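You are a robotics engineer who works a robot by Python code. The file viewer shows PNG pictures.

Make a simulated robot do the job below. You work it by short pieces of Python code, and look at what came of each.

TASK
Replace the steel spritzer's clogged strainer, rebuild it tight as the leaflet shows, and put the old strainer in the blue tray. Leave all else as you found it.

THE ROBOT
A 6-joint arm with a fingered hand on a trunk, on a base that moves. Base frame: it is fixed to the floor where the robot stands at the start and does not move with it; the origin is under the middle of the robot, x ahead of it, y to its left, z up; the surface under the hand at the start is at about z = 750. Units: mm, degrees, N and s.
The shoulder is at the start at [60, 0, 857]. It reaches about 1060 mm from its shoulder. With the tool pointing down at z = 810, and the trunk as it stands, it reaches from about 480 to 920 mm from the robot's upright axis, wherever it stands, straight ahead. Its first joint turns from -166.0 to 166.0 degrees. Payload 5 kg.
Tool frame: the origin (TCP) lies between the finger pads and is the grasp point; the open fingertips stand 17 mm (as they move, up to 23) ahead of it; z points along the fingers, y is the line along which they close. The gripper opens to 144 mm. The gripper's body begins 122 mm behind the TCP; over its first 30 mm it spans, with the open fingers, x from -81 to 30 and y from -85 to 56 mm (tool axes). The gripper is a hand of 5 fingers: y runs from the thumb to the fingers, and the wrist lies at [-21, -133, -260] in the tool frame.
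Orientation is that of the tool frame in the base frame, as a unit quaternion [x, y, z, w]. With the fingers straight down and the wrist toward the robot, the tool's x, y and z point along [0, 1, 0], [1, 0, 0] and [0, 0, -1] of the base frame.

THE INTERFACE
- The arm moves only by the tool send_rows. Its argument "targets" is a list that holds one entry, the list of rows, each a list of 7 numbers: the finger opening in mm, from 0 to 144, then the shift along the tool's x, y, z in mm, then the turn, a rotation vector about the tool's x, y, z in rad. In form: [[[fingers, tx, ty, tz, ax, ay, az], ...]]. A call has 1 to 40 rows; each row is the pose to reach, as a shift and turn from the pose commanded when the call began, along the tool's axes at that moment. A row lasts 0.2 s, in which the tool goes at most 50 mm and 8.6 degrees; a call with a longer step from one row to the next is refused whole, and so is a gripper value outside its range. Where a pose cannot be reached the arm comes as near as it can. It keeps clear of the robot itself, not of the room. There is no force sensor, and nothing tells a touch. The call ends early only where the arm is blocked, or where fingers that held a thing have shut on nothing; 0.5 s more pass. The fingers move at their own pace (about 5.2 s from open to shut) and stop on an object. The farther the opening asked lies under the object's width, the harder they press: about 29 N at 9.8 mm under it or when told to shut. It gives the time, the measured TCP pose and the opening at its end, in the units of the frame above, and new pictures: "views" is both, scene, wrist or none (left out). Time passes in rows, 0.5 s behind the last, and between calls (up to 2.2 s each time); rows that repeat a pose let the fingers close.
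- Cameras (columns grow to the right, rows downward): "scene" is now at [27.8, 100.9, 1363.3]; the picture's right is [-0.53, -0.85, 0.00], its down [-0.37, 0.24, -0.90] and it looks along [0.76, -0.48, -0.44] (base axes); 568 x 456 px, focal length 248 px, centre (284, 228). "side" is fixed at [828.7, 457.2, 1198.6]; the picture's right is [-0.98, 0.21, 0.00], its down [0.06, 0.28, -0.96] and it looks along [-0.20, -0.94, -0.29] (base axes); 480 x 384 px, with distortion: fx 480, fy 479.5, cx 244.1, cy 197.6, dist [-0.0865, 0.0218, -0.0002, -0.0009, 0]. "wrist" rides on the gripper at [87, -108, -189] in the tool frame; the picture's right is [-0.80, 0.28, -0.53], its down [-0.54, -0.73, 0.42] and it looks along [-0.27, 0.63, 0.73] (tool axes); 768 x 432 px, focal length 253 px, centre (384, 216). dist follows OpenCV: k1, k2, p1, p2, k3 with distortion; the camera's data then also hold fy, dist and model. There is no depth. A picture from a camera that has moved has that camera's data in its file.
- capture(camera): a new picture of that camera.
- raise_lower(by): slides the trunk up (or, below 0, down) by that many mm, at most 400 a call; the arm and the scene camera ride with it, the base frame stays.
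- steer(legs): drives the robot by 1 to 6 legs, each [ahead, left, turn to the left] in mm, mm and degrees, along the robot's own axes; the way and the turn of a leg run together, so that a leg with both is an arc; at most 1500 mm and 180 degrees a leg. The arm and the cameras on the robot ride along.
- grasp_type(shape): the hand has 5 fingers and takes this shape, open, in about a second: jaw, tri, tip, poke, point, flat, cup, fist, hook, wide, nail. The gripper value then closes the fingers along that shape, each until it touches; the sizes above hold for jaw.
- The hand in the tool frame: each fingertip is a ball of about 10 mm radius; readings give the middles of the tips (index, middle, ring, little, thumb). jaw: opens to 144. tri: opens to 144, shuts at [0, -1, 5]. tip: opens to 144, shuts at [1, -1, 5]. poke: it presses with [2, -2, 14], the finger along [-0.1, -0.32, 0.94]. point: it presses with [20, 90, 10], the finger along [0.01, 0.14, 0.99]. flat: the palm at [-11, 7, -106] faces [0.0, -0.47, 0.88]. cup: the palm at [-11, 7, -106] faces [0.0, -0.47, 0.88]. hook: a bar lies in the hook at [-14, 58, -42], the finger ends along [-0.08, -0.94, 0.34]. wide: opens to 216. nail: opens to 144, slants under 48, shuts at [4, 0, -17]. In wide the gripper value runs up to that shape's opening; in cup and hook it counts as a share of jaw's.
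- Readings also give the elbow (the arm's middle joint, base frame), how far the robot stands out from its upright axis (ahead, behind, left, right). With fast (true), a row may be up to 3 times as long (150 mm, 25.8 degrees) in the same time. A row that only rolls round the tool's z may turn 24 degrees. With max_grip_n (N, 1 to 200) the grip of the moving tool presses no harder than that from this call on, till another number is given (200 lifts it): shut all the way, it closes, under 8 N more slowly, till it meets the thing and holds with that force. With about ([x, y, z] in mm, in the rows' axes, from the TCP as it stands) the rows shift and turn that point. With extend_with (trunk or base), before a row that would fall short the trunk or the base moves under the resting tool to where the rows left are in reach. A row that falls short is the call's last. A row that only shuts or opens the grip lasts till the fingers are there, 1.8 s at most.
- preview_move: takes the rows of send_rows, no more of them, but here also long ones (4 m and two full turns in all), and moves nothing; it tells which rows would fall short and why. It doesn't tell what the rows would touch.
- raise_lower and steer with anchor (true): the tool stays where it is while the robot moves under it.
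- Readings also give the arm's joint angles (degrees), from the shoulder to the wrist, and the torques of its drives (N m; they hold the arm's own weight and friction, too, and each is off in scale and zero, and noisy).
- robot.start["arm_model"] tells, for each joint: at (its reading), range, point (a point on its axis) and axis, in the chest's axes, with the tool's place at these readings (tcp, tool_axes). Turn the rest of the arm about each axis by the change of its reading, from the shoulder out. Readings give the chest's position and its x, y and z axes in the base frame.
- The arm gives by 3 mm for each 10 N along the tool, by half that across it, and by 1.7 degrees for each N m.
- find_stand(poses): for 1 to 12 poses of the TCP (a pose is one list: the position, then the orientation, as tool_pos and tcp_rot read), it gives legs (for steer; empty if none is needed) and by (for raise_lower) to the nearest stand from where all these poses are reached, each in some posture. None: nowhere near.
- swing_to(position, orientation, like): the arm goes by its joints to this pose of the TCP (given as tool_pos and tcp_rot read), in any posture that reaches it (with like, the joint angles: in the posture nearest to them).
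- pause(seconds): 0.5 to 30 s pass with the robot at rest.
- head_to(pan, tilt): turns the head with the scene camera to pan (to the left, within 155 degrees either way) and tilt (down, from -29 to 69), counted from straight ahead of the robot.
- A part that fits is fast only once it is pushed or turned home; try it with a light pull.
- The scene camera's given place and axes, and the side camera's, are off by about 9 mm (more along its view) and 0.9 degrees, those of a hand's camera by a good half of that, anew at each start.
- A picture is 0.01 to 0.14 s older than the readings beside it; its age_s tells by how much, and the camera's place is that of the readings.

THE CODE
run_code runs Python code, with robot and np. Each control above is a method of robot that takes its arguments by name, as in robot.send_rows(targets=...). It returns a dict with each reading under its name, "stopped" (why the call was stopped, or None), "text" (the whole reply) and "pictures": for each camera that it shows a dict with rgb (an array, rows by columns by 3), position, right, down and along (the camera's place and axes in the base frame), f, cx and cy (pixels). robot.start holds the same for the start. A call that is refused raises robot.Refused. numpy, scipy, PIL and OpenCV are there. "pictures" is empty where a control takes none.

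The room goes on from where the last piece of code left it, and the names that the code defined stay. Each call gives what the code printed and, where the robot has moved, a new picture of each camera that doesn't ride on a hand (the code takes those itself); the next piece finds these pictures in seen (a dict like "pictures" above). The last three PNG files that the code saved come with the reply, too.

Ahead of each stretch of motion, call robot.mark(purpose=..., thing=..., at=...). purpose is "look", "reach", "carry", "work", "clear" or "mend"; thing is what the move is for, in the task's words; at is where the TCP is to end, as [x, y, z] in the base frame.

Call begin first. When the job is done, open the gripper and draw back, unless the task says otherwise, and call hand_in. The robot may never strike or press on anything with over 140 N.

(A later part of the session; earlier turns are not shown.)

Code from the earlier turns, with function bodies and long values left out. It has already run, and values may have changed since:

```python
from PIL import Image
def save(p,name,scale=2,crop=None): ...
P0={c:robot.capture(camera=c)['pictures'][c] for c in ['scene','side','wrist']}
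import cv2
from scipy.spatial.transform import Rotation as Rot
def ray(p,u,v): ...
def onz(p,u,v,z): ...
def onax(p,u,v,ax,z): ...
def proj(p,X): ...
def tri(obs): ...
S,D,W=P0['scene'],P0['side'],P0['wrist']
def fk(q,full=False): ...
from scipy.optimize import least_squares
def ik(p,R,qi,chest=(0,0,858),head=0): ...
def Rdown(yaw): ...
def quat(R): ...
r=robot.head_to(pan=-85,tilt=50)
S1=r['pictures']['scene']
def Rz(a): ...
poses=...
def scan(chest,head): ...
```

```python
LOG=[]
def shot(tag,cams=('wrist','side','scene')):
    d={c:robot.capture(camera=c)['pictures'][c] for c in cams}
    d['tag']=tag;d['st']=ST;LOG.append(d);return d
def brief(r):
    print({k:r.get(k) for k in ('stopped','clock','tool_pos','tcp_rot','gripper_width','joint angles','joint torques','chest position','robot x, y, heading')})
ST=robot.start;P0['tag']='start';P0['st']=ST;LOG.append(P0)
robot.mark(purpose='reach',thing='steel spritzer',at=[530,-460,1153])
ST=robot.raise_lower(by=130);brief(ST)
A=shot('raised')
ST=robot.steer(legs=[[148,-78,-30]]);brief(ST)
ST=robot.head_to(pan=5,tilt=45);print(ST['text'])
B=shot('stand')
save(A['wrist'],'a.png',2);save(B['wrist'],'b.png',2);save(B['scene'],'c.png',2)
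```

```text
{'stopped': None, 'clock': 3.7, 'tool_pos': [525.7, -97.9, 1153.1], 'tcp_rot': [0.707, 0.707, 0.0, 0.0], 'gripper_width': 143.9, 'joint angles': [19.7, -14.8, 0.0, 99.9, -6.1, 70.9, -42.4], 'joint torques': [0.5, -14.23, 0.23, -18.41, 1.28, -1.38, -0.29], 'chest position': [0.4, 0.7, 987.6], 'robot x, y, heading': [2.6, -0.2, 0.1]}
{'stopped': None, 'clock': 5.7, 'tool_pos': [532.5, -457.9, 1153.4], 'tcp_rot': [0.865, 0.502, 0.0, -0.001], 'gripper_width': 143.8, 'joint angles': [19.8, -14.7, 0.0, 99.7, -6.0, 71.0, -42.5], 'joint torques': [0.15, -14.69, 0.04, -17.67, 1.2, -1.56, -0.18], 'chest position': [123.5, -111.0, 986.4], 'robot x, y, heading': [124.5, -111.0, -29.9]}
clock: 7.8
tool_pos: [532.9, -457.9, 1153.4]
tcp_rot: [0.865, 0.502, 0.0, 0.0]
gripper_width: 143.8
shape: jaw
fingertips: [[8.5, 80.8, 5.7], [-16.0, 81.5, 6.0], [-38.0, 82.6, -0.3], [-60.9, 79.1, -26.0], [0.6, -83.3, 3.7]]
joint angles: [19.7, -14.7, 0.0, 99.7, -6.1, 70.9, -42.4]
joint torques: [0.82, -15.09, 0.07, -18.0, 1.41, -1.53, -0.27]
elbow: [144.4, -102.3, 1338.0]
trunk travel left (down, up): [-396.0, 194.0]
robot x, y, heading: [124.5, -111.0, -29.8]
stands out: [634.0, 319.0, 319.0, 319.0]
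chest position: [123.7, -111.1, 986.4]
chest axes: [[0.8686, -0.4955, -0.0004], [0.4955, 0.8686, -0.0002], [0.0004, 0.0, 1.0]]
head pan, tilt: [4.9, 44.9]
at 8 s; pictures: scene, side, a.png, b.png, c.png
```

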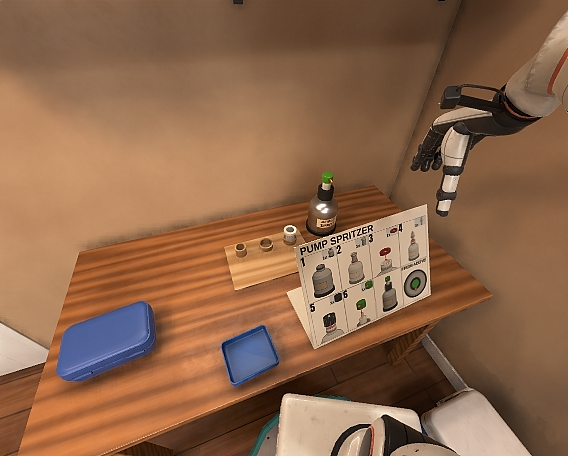

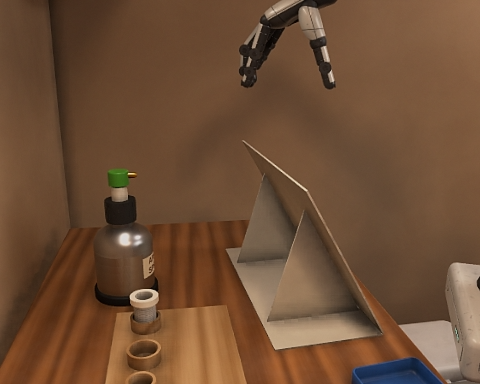

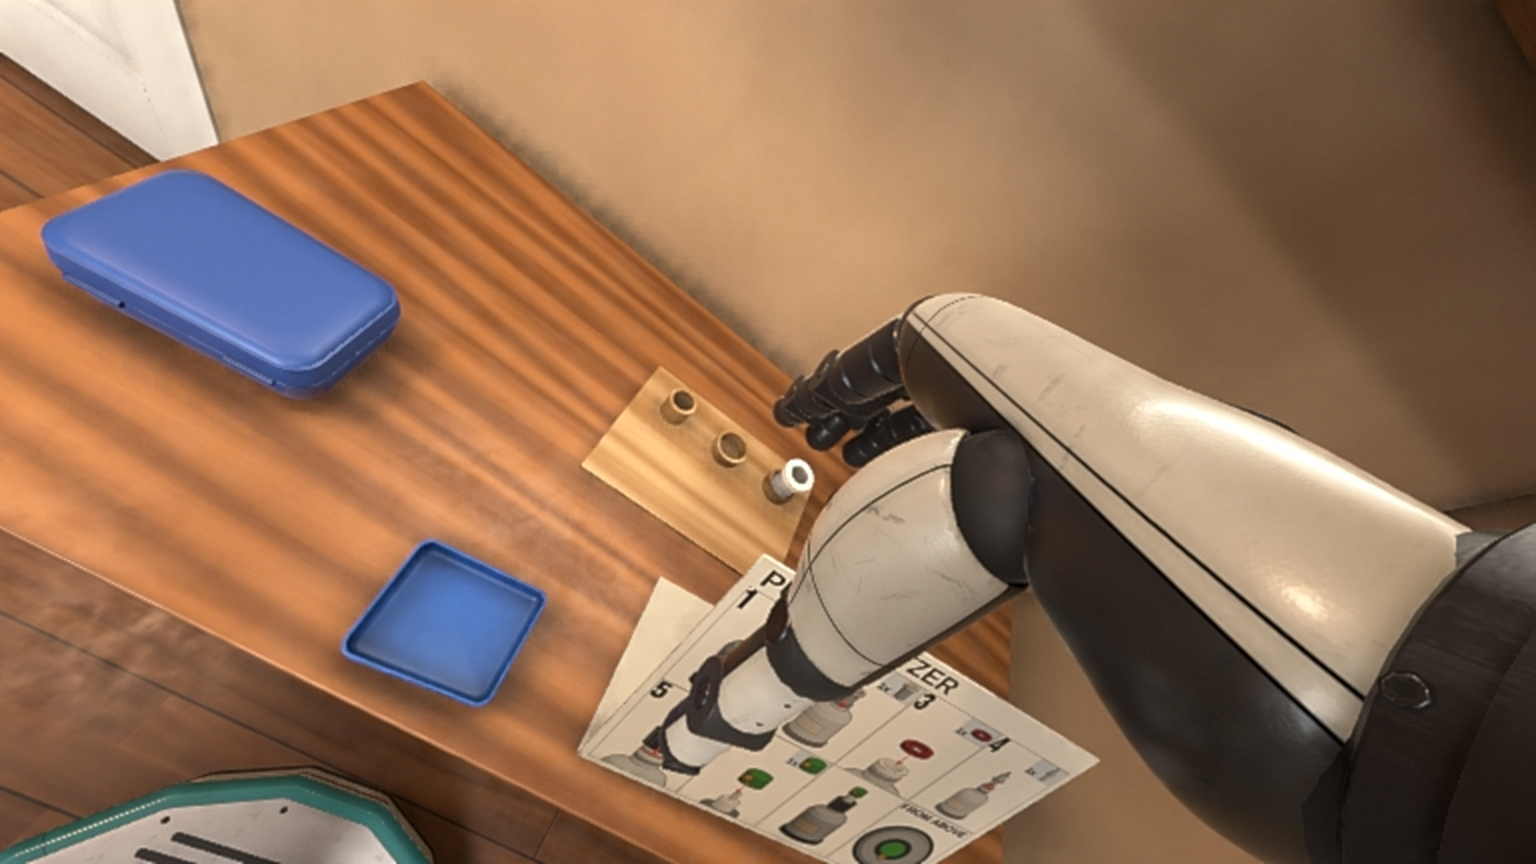

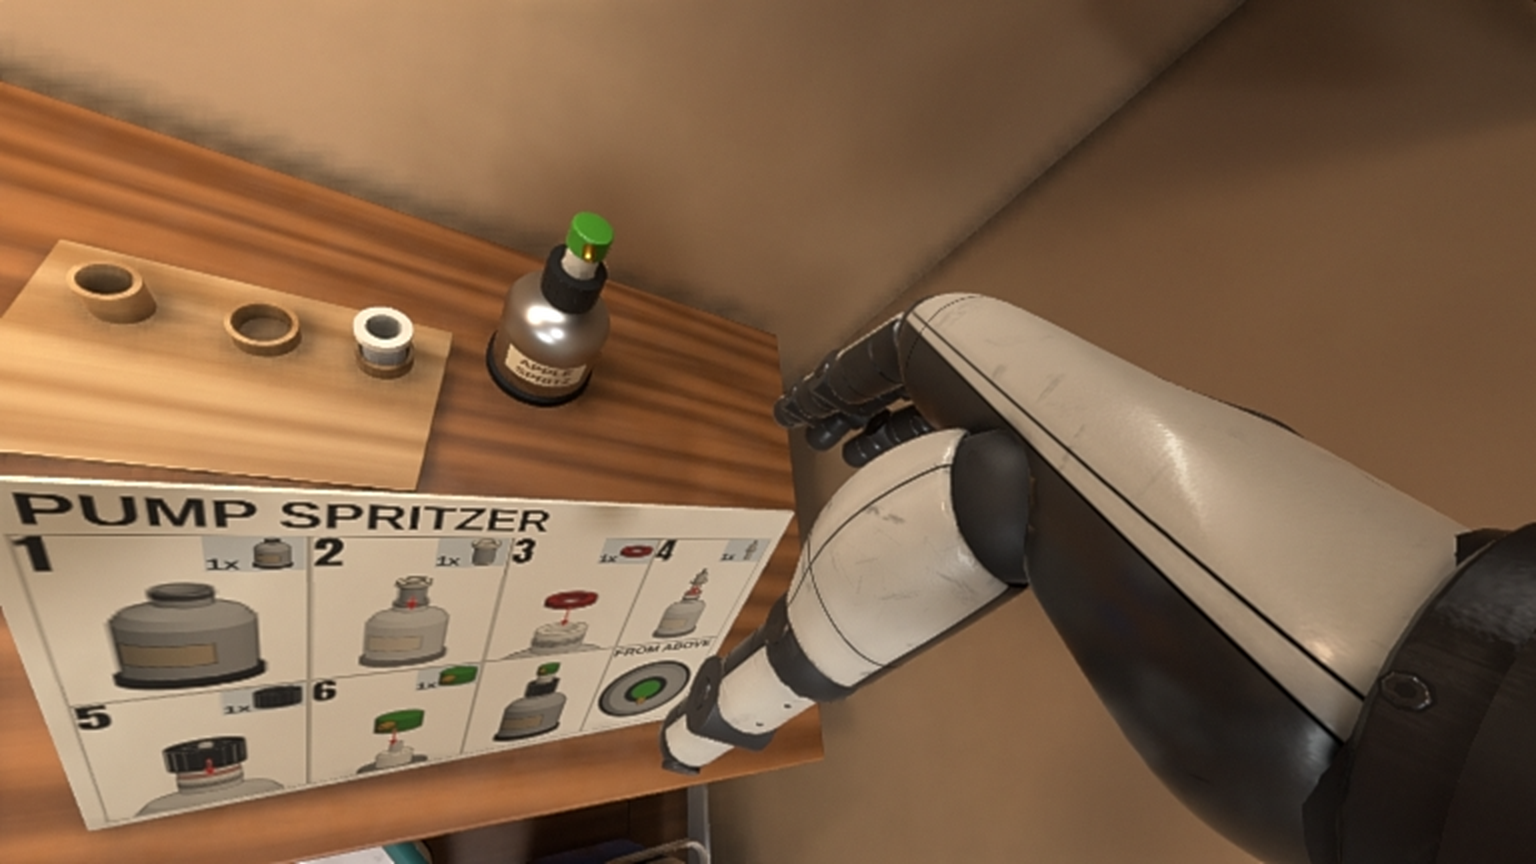

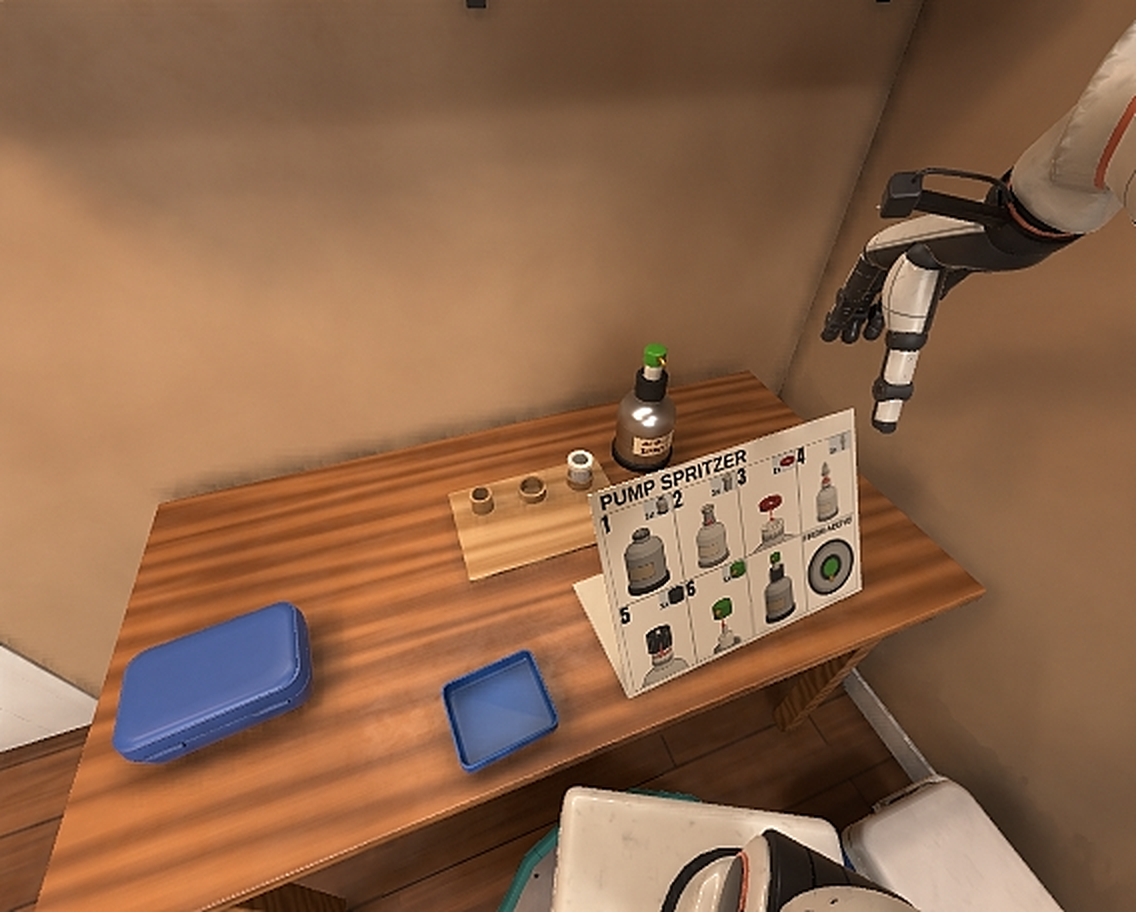

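```python
Wb=B['wrist']
src=np.float32([[6,535],[770,539],[583,738],[100,822]])/2
# panel grid corners: TL(0,0), TR(4,0), (3,2), BL(0,2)
pw,ph=380,500
dst=np.float32([[0,0],[4*pw,0],[3*pw,2*ph],[0,2*ph]])+20
H=cv2.getPerspectiveTransform(src,dst)
im=cv2.warpPerspective(Wb['rgb'],H,(4*pw+40,2*ph+40),flags=cv2.INTER_LANCZOS4)
Image.fromarray(im).save('a.png')
save(Wb,'b.png',9,(160,95,320,215))
save(Wb,'c.png',9,(20,110,180,200))
```

```text
at 8 s; pictures: a.png, b.png, c.png
```

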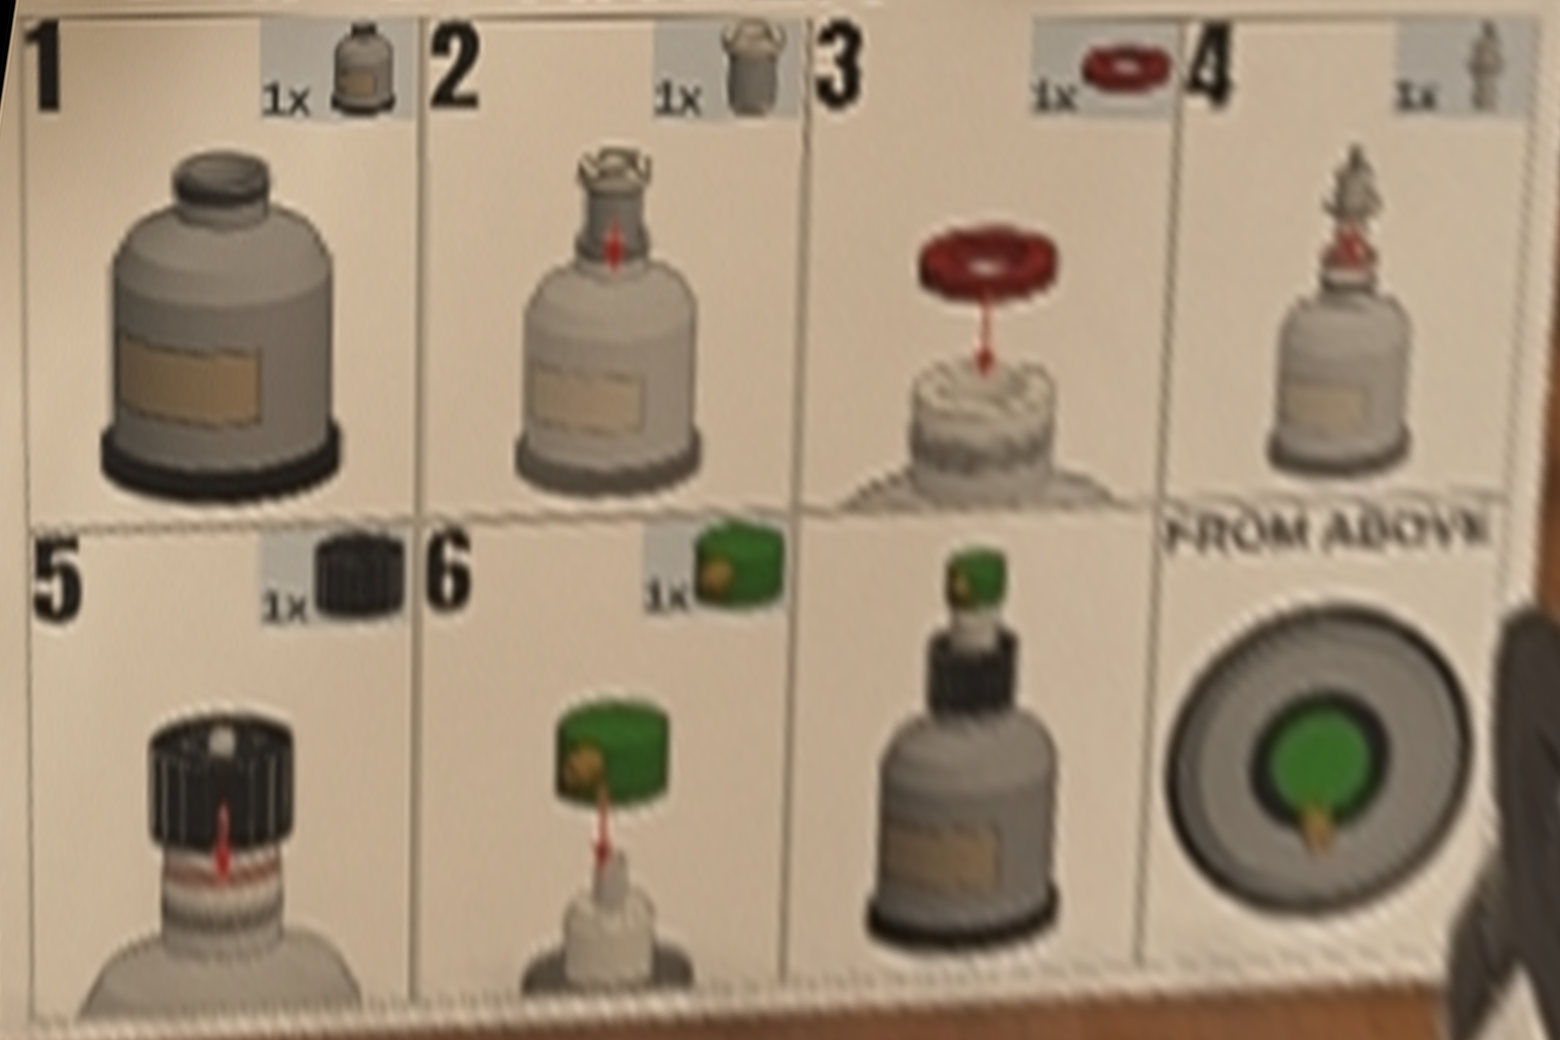

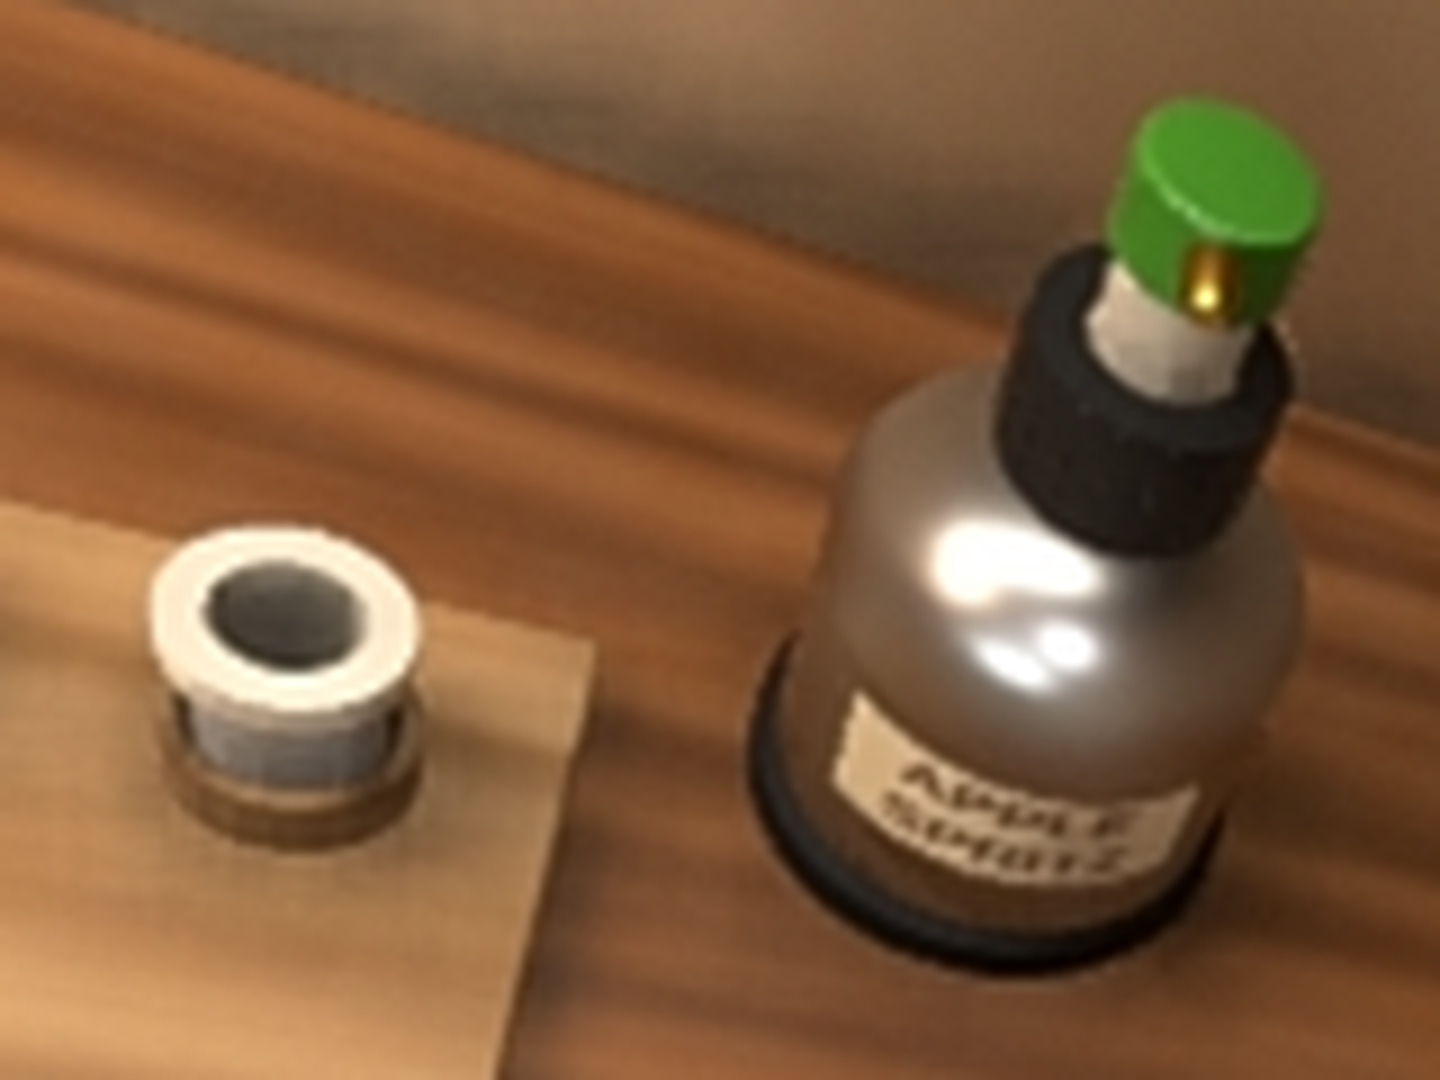

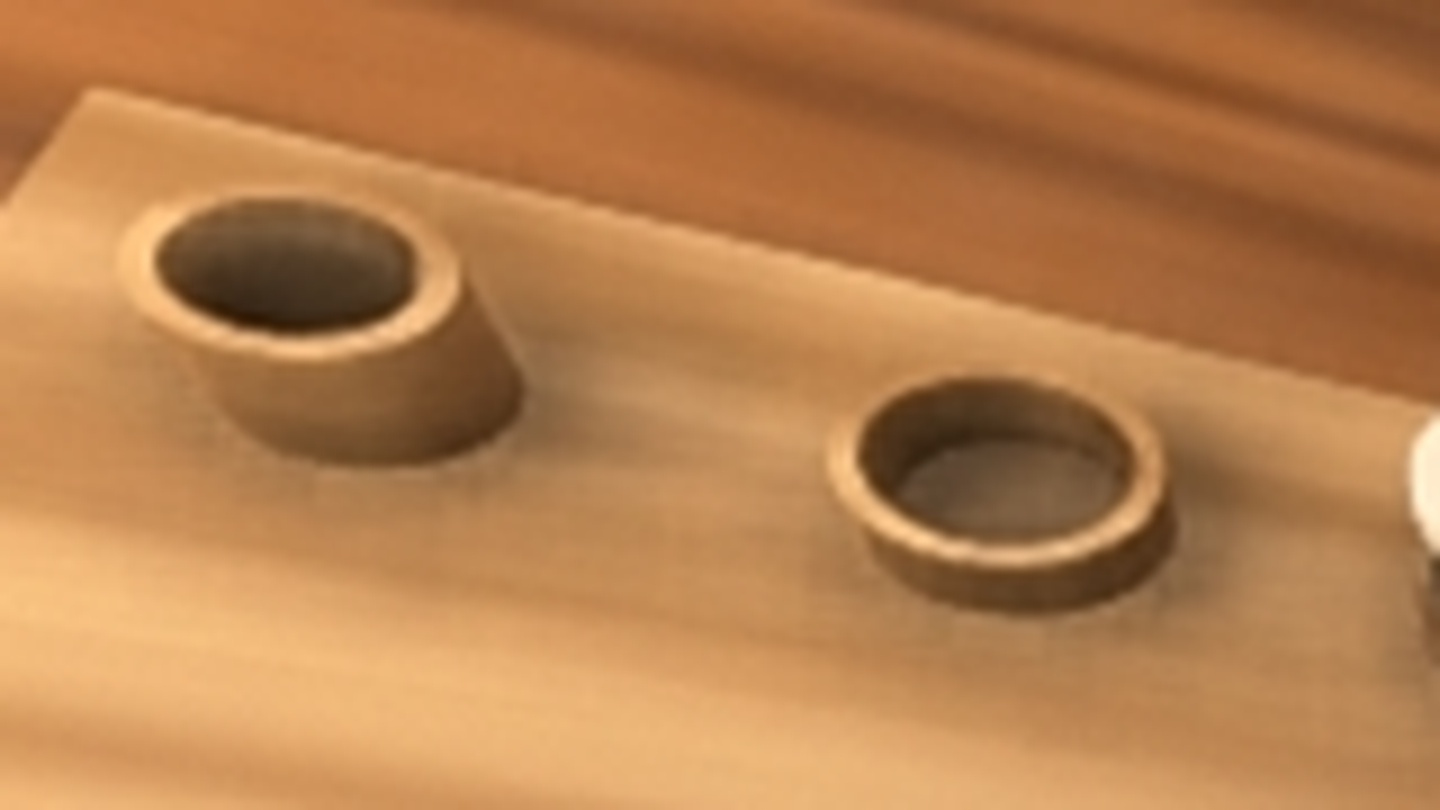

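```python
CAL={'wrist':np.zeros(6),'scene':np.zeros(6),'side':np.zeros(6)}
def corr(p,c,extra=None):
    M=np.stack([p['right'],p['down'],p['along']],1)
    U,_,Vt=np.linalg.svd(M);M=U@Vt
    if extra is not None: c=c+extra
    q=dict(p);q['position']=p['position']+M@c[:3]
    M=M@Rot.from_rotvec(np.radians(c[3:])).as_matrix()
    q['right'],q['down'],q['along']=M.T
    return q
def cam(d,c): return corr(d[c],CAL[c])
h=lambda u,v:(u/2,v/2)
OBS=[(0,'wrist',dict(bBL=h(697,315),bFL=h(613,418),sBL=h(706,551),sFL=h(618,765),tall=h(728,350))),
(1,'wrist',dict(bBL=h(660,366),bFL=h(582,465),sBL=h(660,576),sFL=h(577,751),lTL=h(765,554),lTR=h(1100,761),tBL=h(423,80),tall=h(684,400),mid=h(732,446),new=h(798,474))),
(2,'wrist',dict(bBL=(30,119.8),bBR=(226.3,166.7),bFR=h(416,489),lTR=h(794,512),sFL=h(89,830),tBR=h(777,335),tFR=h(824,758),tall=(20+289/9,110+266/9),mid=(20+997/9,110+463/9),new=(160+285/9,95+617/9),head=(160+1226/9,95+170/9))),
(2,'scene',dict(bBL=h(448,494),bFL=h(470,580),sBL=h(572,584),sFL=h(630,698),lTL=h(590,493),lTR=h(853,408),tBL=h(160,504),tBR=h(748,371),tFR=h(985,591),tall=h(481,493),mid=h(532,484),new=h(580,458),head=h(656,350))),
(0,'scene',dict(bBL=(180+107/6,200+472/6),bFL=(180+170/6,200+665/6),sBL=(180+472/6,200+655/6),sFL=(180+651/6,200+907/6),tBL=h(90,588),tall=(180+201/6,200+446/6),mid=(180+347/6,200+428/6))),
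(2,'side',dict(bBR=(70+233/5,150+815/5),bFR=(70+783/5,150+775/5),sBL=h(552,698),sFL=h(766,667),lTR=h(485,281),lTL=(308,191),tBR=h(141,456),mid=(70+369/5,150+995/5),new=(70+371/5,150+729/5),head=(70+240/5,150+108/5)))]
def BA(OBS):
    names=sorted({k for _,_,o in OBS for k in o})
    X0=np.array([tri([(LOG[i][c],*o[n]) for i,c,o in OBS if n in o])[0] for n in names])
    cs=['wrist','scene','side'];sig={'wrist':[3,3,4,.4,.4,.4],'scene':[6,6,9,.7,.7,.7],'side':[6,6,9,.7,.7,.7]}
    def f(x):
        X=x[18:].reshape(-1,3);r=[]
        for i,c,o in OBS:
            k=cs.index(c);p=corr(LOG[i][c],x[6*k:6*k+6])
            for n,uv in o.items(): r+=list((proj(p,X[names.index(n)])-uv)/0.5)
        for k,c in enumerate(cs): r+=list(x[6*k:6*k+6]/sig[c])
        return np.array(r)
    s=least_squares(f,np.r_[np.zeros(18),X0.ravel()],loss='soft_l1')
    sd=np.sqrt(np.diag(np.linalg.inv(s.jac.T@s.jac)))
    for k,c in enumerate(cs): CAL[c]=s.x[6*k:6*k+6];print(c,CAL[c],sd[6*k:6*k+6])
    print('rms px',np.sqrt(np.mean(s.fun[:-18]**2))*.5)
    PX={n:s.x[18+3*j:21+3*j] for j,n in enumerate(names)}
    for j,n in enumerate(names): print(n,PX[n],sd[18+3*j:21+3*j])
    return PX
PX=BA(OBS)
```

```text
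wrist [ 0.65  1.18  0.13 -0.03 -0.72 -0.44] [2.31 2.74 2.46 0.21 0.18 0.17]
scene [-4.93 -2.63 12.46  0.65 -1.02 -0.97] [2.8  3.5  2.84 0.25 0.25 0.16]
side [-4.92 -2.07 -9.22 -0.55  0.82 -0.47] [5.07 4.68 5.25 0.32 0.36 0.25]
rms px 0.29216065164625743
bBL [901.49 -23.5  750.56] [4.14 4.28 3.3 ]
bBR [ 884.03 -321.55  748.73] [4.2  3.8  3.63]
bFL [702.19 -11.19 754.49] [4.33 3.55 5.36]
bFR [ 686.27 -310.11  750.11] [3.69 3.1  3.41]
head [ 867.49 -420.42  985.51] [4.14 3.48 3.44]
lTL [ 593.96 -164.03 1008.34] [2.62 2.9  2.78]
lTR [ 594.48 -584.91 1005.2 ] [3.53 3.32 3.9 ]
mid [ 839.46 -169.01  770.99] [3.63 3.76 3.09]
new [ 833.82 -264.04  809.7 ] [3.72 3.57 3.23]
sBL [ 633.48 -160.83  747.27] [2.93 3.12 2.96]
sFL [ 442.68 -162.79  747.34] [2.26 2.34 2.76]
tBL [1090.77  474.03  749.53] [8.72 8.02 6.12]
tBR [1018.35 -812.62  738.76] [7.06 5.96 6.23]
tFR [ 363.81 -779.86  729.54] [3.4  5.4  6.93]
tall [844.91 -74.59 787.97] [3.75 3.93 3.22]
at 8 s; pictures: none, as the robot has not moved
```

```python
from scipy.spatial.transform import Slerp
def Rof(st): return Rot.from_quat(st['tcp_rot']).as_matrix()
def yawof(R): return float(np.degrees(np.arctan2(R[1,1],R[0,1])))
CMD={'p':np.array(ST['tool_pos'],float),'R':Rof(ST),'g':144.}
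def torows(poses):
    rows=[]
    for p,R,g in poses:
        rows.append([float(g)]+list(map(float,CMD['R'].T@(np.array(p)-CMD['p'])))+list(map(float,Rot.from_matrix(CMD['R'].T@R).as_rotvec())))
    return rows
HIST=[]
def send(poses,quiet=False,**kw):
    global ST
    r=robot.send_rows(targets=[torows(poses)],**kw);ST=r
    CMD['p']=np.array(poses[-1][0],float);CMD['R']=poses[-1][1];CMD['g']=poses[-1][2]
    e=np.array(r['tool_pos'])-CMD['p'];er=np.degrees(Rot.from_matrix(Rof(r)@CMD['R'].T).as_rotvec())
    HIST.append((CMD['p'].copy(),CMD['R'].copy(),CMD['g'],{k:v for k,v in r.items() if k!='pictures'}))
    print('rows',len(poses),'stopped',r['stopped'],'t',r['clock'],'pos',r['tool_pos'],'yaw %.1f'%yawof(Rof(r)),'err',e,er,'w',r['gripper_width'])
    if not quiet: print('   q',r['joint angles'],'tau',r['joint torques'],'chest',r['chest position'],'\n   tips',r['fingertips'])
    if r['stopped']: print(r['text'])
    return r
def path(wps,v=42,w=7.5,blend=25,gfrac=(0,1),g=None,acc=14,vend=None):
    # wps: list of (pos, yaw or R); smooth rows through them with rounded corners
    P=[CMD['p']]+[np.array(a,float) for a,_ in wps]
    Rs=[CMD['R']]+[Rdown(b) if np.isscalar(b) else b for _,b in wps]
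    L=[0]
    for i in range(1,len(P)):
        ang=np.degrees(Rot.from_matrix(Rs[i]@Rs[i-1].T).magnitude())
        L.append(L[-1]+max(np.linalg.norm(P[i]-P[i-1]),ang*v/w,1e-3))
    L=np.array(L);P=np.array(P);sl=Slerp(L,Rot.from_matrix(np.array(Rs)))
    lin=lambda s:np.array([np.interp(s,L,P[:,k]) for k in range(3)])
    def pos(s):
        for i in range(1,len(L)-1):
            b=min(blend,(L[i]-L[i-1])/2,(L[i+1]-L[i])/2)
            if abs(s-L[i])<b:
                t=(s-L[i]+b)/(2*b);return (1-t)**2*lin(L[i]-b)+2*t*(1-t)*P[i]+t*t*lin(L[i]+b)
        return lin(s)
    n=1;dec=acc if vend is None else vend
    while True:
        st=np.array([min(v,acc*(i+1),dec*(n-i)) for i in range(n)],float)
        if st.sum()>=L[-1]: break
        n+=1
    s=np.minimum(np.cumsum(st)*L[-1]/st.sum(),L[-1])
    g0=CMD['g'];g1=g0 if g is None else g
    return [(pos(x),sl(x).as_matrix(),g1 if x/L[-1]>=gfrac[0] else g0) for x in s]
robot.mark(purpose='reach',thing='green spray head of the spritzer',at=[869,-419,975])
ST=robot.grasp_type(shape='tri');print(ST['fingertips'],ST['gripper_width'],ST['tool_pos'])
pp=path([([790,-428,1085],-60)],g=75)
print(robot.preview_move(targets=[torows(pp)])['text'])
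send(pp)
C=shot('wayin');save(C['wrist'],'a.png',2)
```

```text
[[11.5, 81.1, 5.3], [-13.0, 81.5, 5.9], [-34.3, -9.3, -75.7], [-52.1, -12.4, -79.5], [0.6, -83.3, 3.7]] 142.0 [532.8, -457.9, 1153.6]
every row is in reach
fingertips at the last pose, as now bent (base frame): [[839.0, -492.0, 1080.0], [818.0, -505.0, 1079.0], [753.0, -436.0, 1161.0], [737.0, -442.0, 1166.0], [747.0, -356.0, 1082.0]]
rows 9 stopped None t 11.7 pos [788.8, -426.2, 1083.6] yaw -59.7 err [-1.2  1.8 -1.4] [0.   0.   0.27] w 74.3
   q [-10.7, 17.7, 0.0, 73.2, -46.7, 73.0, 27.3] tau [0.66, -28.07, 0.31, -17.51, -1.24, -1.73, -0.34] chest [123.7, -112.2, 986.5] 
   tips [[12.7, 47.6, 6.5], [-11.5, 46.2, 6.4], [-35.3, -10.3, -77.7], [-51.5, -12.1, -87.2], [0.8, -49.4, 3.8]]
at 12 s; pictures: scene, side, a.png
```

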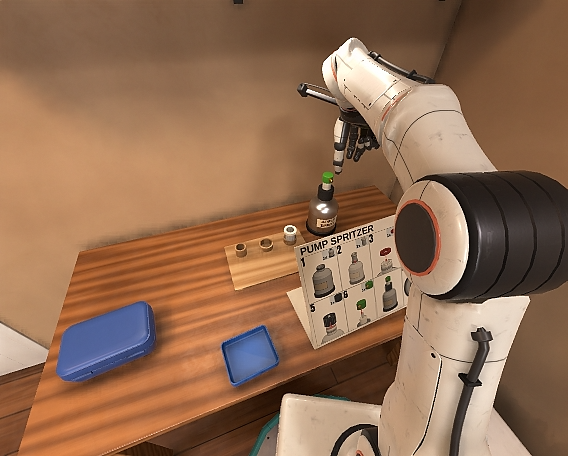

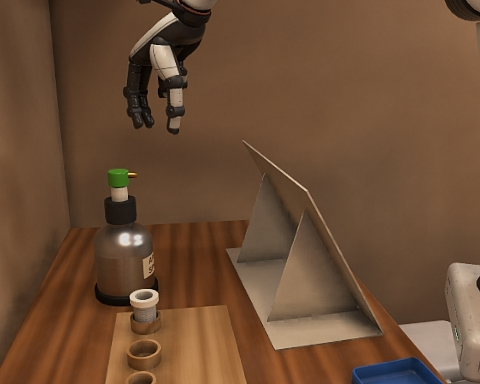

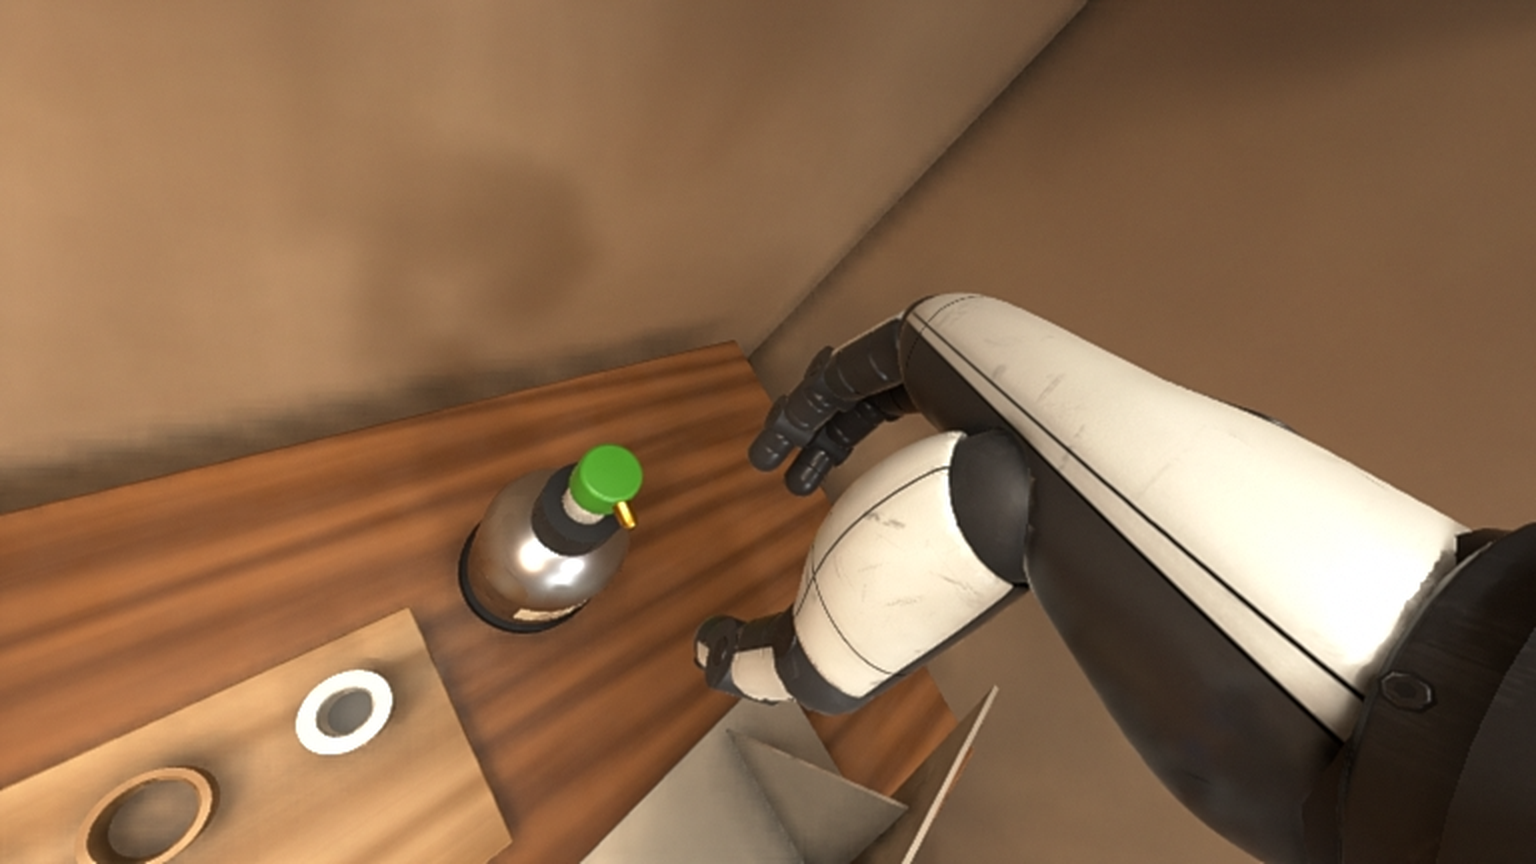

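```python
OBS.append((3,'wrist',dict(bBR=h(409,607),bFR=h(511,840),tBR=h(736,340),lTR=h(997,686),new=h(344,712),head=h(610,474))))
PX=BA(OBS)
from scipy.ndimage import map_coordinates,gaussian_filter
from PIL import ImageDraw
def circ(x,y,z,r,a):
    a=np.radians(a);return np.stack([x+r*np.cos(a),y+r*np.sin(a),np.full(len(a),z)],1)
def curve(p,kind,a,n=24):
    # kinds: full/near/far circle (x,y,z,r); left/right side of cylinder (x,y,z0,z1,r); line (6)
    if kind=='line':
        t=np.linspace(a[6] if len(a)>6 else .04,a[7] if len(a)>6 else .96,n)[:,None];return np.array(a[:3])*(1-t)+np.array(a[3:6])*t
    d=p['position'][:2]-np.array(a[:2]);az=np.degrees(np.arctan2(d[1],d[0]));r=a[3] if kind=='arc' else a[-1]
    hw=np.degrees(np.arccos(min(r/np.linalg.norm(d),.9)))
    if kind=='full': return circ(*a,az+np.linspace(0,360,n,endpoint=False))
    if kind=='arc': return circ(*a[:4],az+np.linspace(a[4],a[5],n))
    if kind=='near': return circ(*a,az+np.linspace(-hw+5,hw-5,n))
    if kind=='far': return circ(*a,az+np.linspace(hw+5,355-hw,n))
    s=-1 if kind=='left' else 1
    c=circ(a[0],a[1],0,r,np.array([az+s*hw]))[0];z=np.linspace(a[2],a[3],n+2)[1:-1]
    return np.stack([np.full(n,c[0]),np.full(n,c[1]),z],1)
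def edges(p,X,rng=2.0,thr=4):
    uv=proj(p,X);t=np.gradient(uv,axis=0);t/=np.linalg.norm(t,axis=1)[:,None]+1e-9;nn=np.stack([-t[:,1],t[:,0]],1)
    s=np.arange(-rng-.5,rng+.51,.1);im=p['rgb'].astype(float)
    pts=uv[:,None]+s[None,:,None]*nn[:,None];val=0
    for o in (-.7,0,.7):
        q=pts+o*t[:,None]
        val=val+np.stack([cv2.remap(im[...,k].astype(np.float32),(q[...,0]-.5).astype(np.float32),(q[...,1]-.5).astype(np.float32),cv2.INTER_CUBIC) for k in range(3)],-1)/3
    g=np.linalg.norm(val[:,10:]-val[:,:-10],axis=2);ss=s[5:-5];g=gaussian_filter(g,(0,2),mode='nearest')
    k=g.argmax(1);Hh,Ww=im.shape[:2]
    ok=(k>0)&(k<len(ss)-1)&(g.max(1)>thr)&(uv[:,0]>4)&(uv[:,0]<Ww-4)&(uv[:,1]>4)&(uv[:,1]<Hh-4)
    return uv+ss[k][:,None]*nn,nn,ok
def overlay(p,curves,name,crop,scale=8,pts=None):
    crop=tuple(int(c) for c in crop)
    im=Image.fromarray(p['rgb']).crop(crop);im=im.resize((im.width*scale,im.height*scale),Image.LANCZOS);dr=ImageDraw.Draw(im)
    for X in curves:
        for u,v in (np.atleast_2d(proj(p,X))-crop[:2])*scale: dr.ellipse((u-1.6,v-1.6,u+1.6,v+1.6),fill=(0,255,255))
    if name: im.save(name)
    return im
def cyl(p,x,y,z0,z1,r): return [curve(p,'full',(x,y,z1,r),32),curve(p,'near',(x,y,z0,r),16),curve(p,'left',(x,y,z0,z1,r),5),curve(p,'right',(x,y,z0,z1,r),5)]
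def around(p,X,hw,hh=None):
    u,v=proj(p,X);hh=hh or hw;u=int(u);v=int(v);return (u-hw,v-hh,u+hw,v+hh)
def hcat(ims,name):
    o=Image.new('RGB',(sum(i.width for i in ims),max(i.height for i in ims)));x=0
    for i in ims:o.paste(i,(x,0));x+=i.width
    o.save(name)
bx,by,zt=PX['head']
ims=[]
for i,c in [(2,'wrist'),(3,'wrist'),(3,'side')]:
    p=cam(LOG[i],c);cs=cyl(p,bx,by,zt-26,zt,19)+cyl(p,bx,by,zt-90,zt-51,29)+cyl(p,bx,by,748,764,60)+cyl(p,bx,by,zt-51,zt-27,15)[1:]
    ims.append(overlay(p,cs,None,around(p,[bx,by,880],50,80),6))
hcat(ims,'a.png')
```

```text
wrist [ 1.01  1.31 -0.38 -0.03 -0.62 -0.38] [1.71 1.93 2.32 0.15 0.12 0.09]
scene [-5.1  -1.8  11.78  0.78 -0.94 -0.93] [2.56 3.27 2.47 0.23 0.17 0.11]
side [-3.8  -3.37 -8.84 -0.56  0.78 -0.26] [3.71 4.04 2.81 0.24 0.22 0.21]
rms px 0.3045680271382599
bBL [902.23 -24.82 751.22] [2.55 1.57 3.2 ]
bBR [ 884.26 -323.3   749.93] [1.32 1.26 3.2 ]
bFL [702.55 -12.1  755.32] [3.6 1.4 5.3]
bFR [ 687.35 -310.45  751.21] [1.27 1.06 2.96]
head [ 866.12 -421.33  987.36] [1.23 1.35 3.13]
lTL [ 593.58 -164.5  1009.16] [1.49 1.44 2.82]
lTR [ 593.75 -585.42 1006.33] [0.94 0.99 2.98]
mid [ 839.62 -170.31  772.14] [1.54 1.45 2.91]
new [ 833.79 -265.04  811.04] [1.23 1.13 2.97]
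sBL [ 633.68 -161.68  747.97] [1.37 1.3  2.81]
sFL [ 442.99 -163.41  747.47] [1.21 1.03 2.58]
tBL [1092.06  472.58  750.51] [7.56 5.26 6.06]
tBR [1018.99 -815.62  740.46] [2.55 3.25 4.73]
tFR [ 363.17 -780.76  730.06] [1.47 4.94 6.6 ]
tall [845.46 -75.81 788.65] [2.2  1.41 3.12]
at 12 s; pictures: a.png
```

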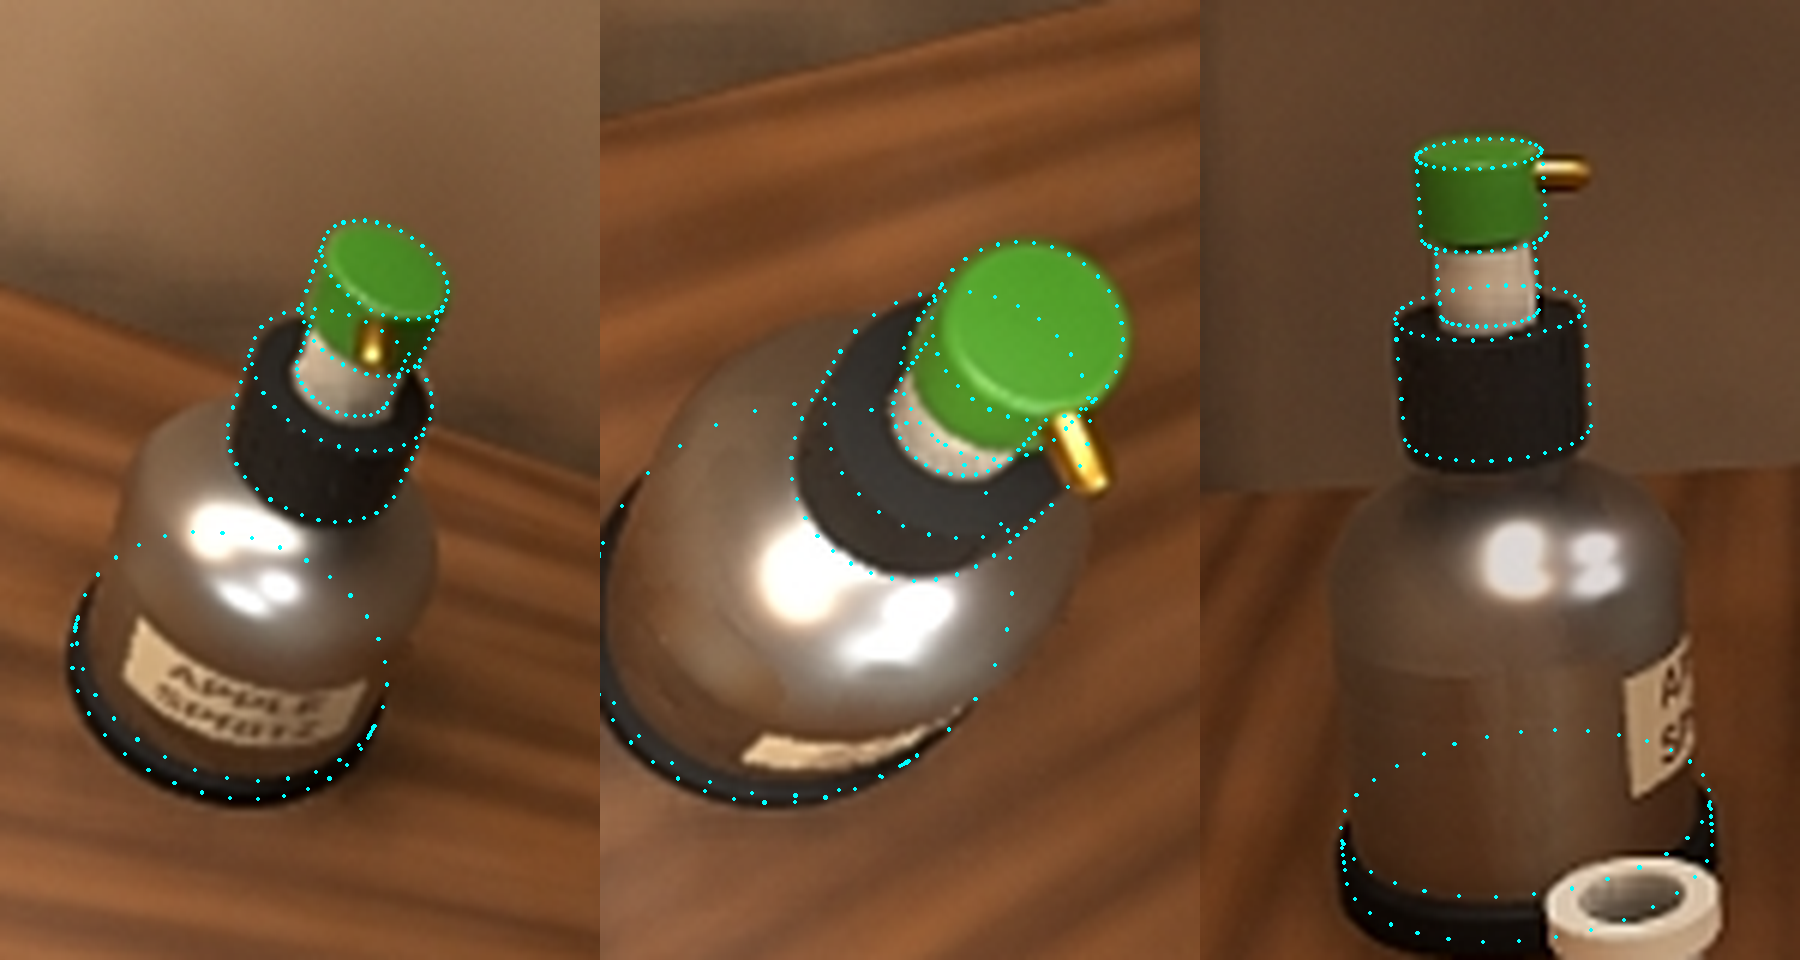

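```python
CMD['p']=np.array(ST['tool_pos'],float)*0.5+CMD['p']*0.5
send(path([([866,-421.3,1025],-70)],g=70))
E=shot('over head')
ims=[]
def tipsW(d): return np.array(d['st']['tool_pos'])+np.array(d['st']['fingertips'])@Rof(d['st']).T
def ball(p,X,r,a=np.arange(0,360,20)):
    d=X-p['position'];d/=np.linalg.norm(d);e1=np.cross(p['down'],d);e1/=np.linalg.norm(e1);e2=np.cross(d,e1);a=np.radians(a)
    return X+r*(np.cos(a)[:,None]*e1+np.sin(a)[:,None]*e2)
for i,c in [(4,'wrist'),(3,'side'),(4,'side')]:
    p=cam(LOG[i],c);T=tipsW(LOG[i]);cs=cyl(p,bx,by,zt-26,zt,19)+[ball(p,T[k],10) for k in (0,1,4)]
    ims.append(overlay(p,cs,None,around(p,np.array(LOG[i]['st']['tool_pos'])-[0,0,20],45 if c=='wrist' else 35,70),8))
hcat(ims,'a.png');save(E['wrist'],'b.png',2)
```

```text
rows 5 stopped None t 13.1 pos [866.6, -421.2, 1023.9] yaw -70.0 err [ 0.6  0.1 -1.1] [0.09 0.13 0.04] w 69.0
   q [-15.1, 34.6, 0.0, 56.6, -55.4, 81.8, 38.4] tau [0.84, -34.59, 0.12, -17.22, -1.65, -1.52, -0.17] chest [126.5, -112.0, 986.3] 
   tips [[12.1, 44.0, 5.2], [-12.0, 44.4, 6.5], [-35.3, -10.3, -77.7], [-51.5, -12.1, -87.2], [-1.0, -45.5, 4.0]]
at 13 s; pictures: scene, side, a.png, b.png
```

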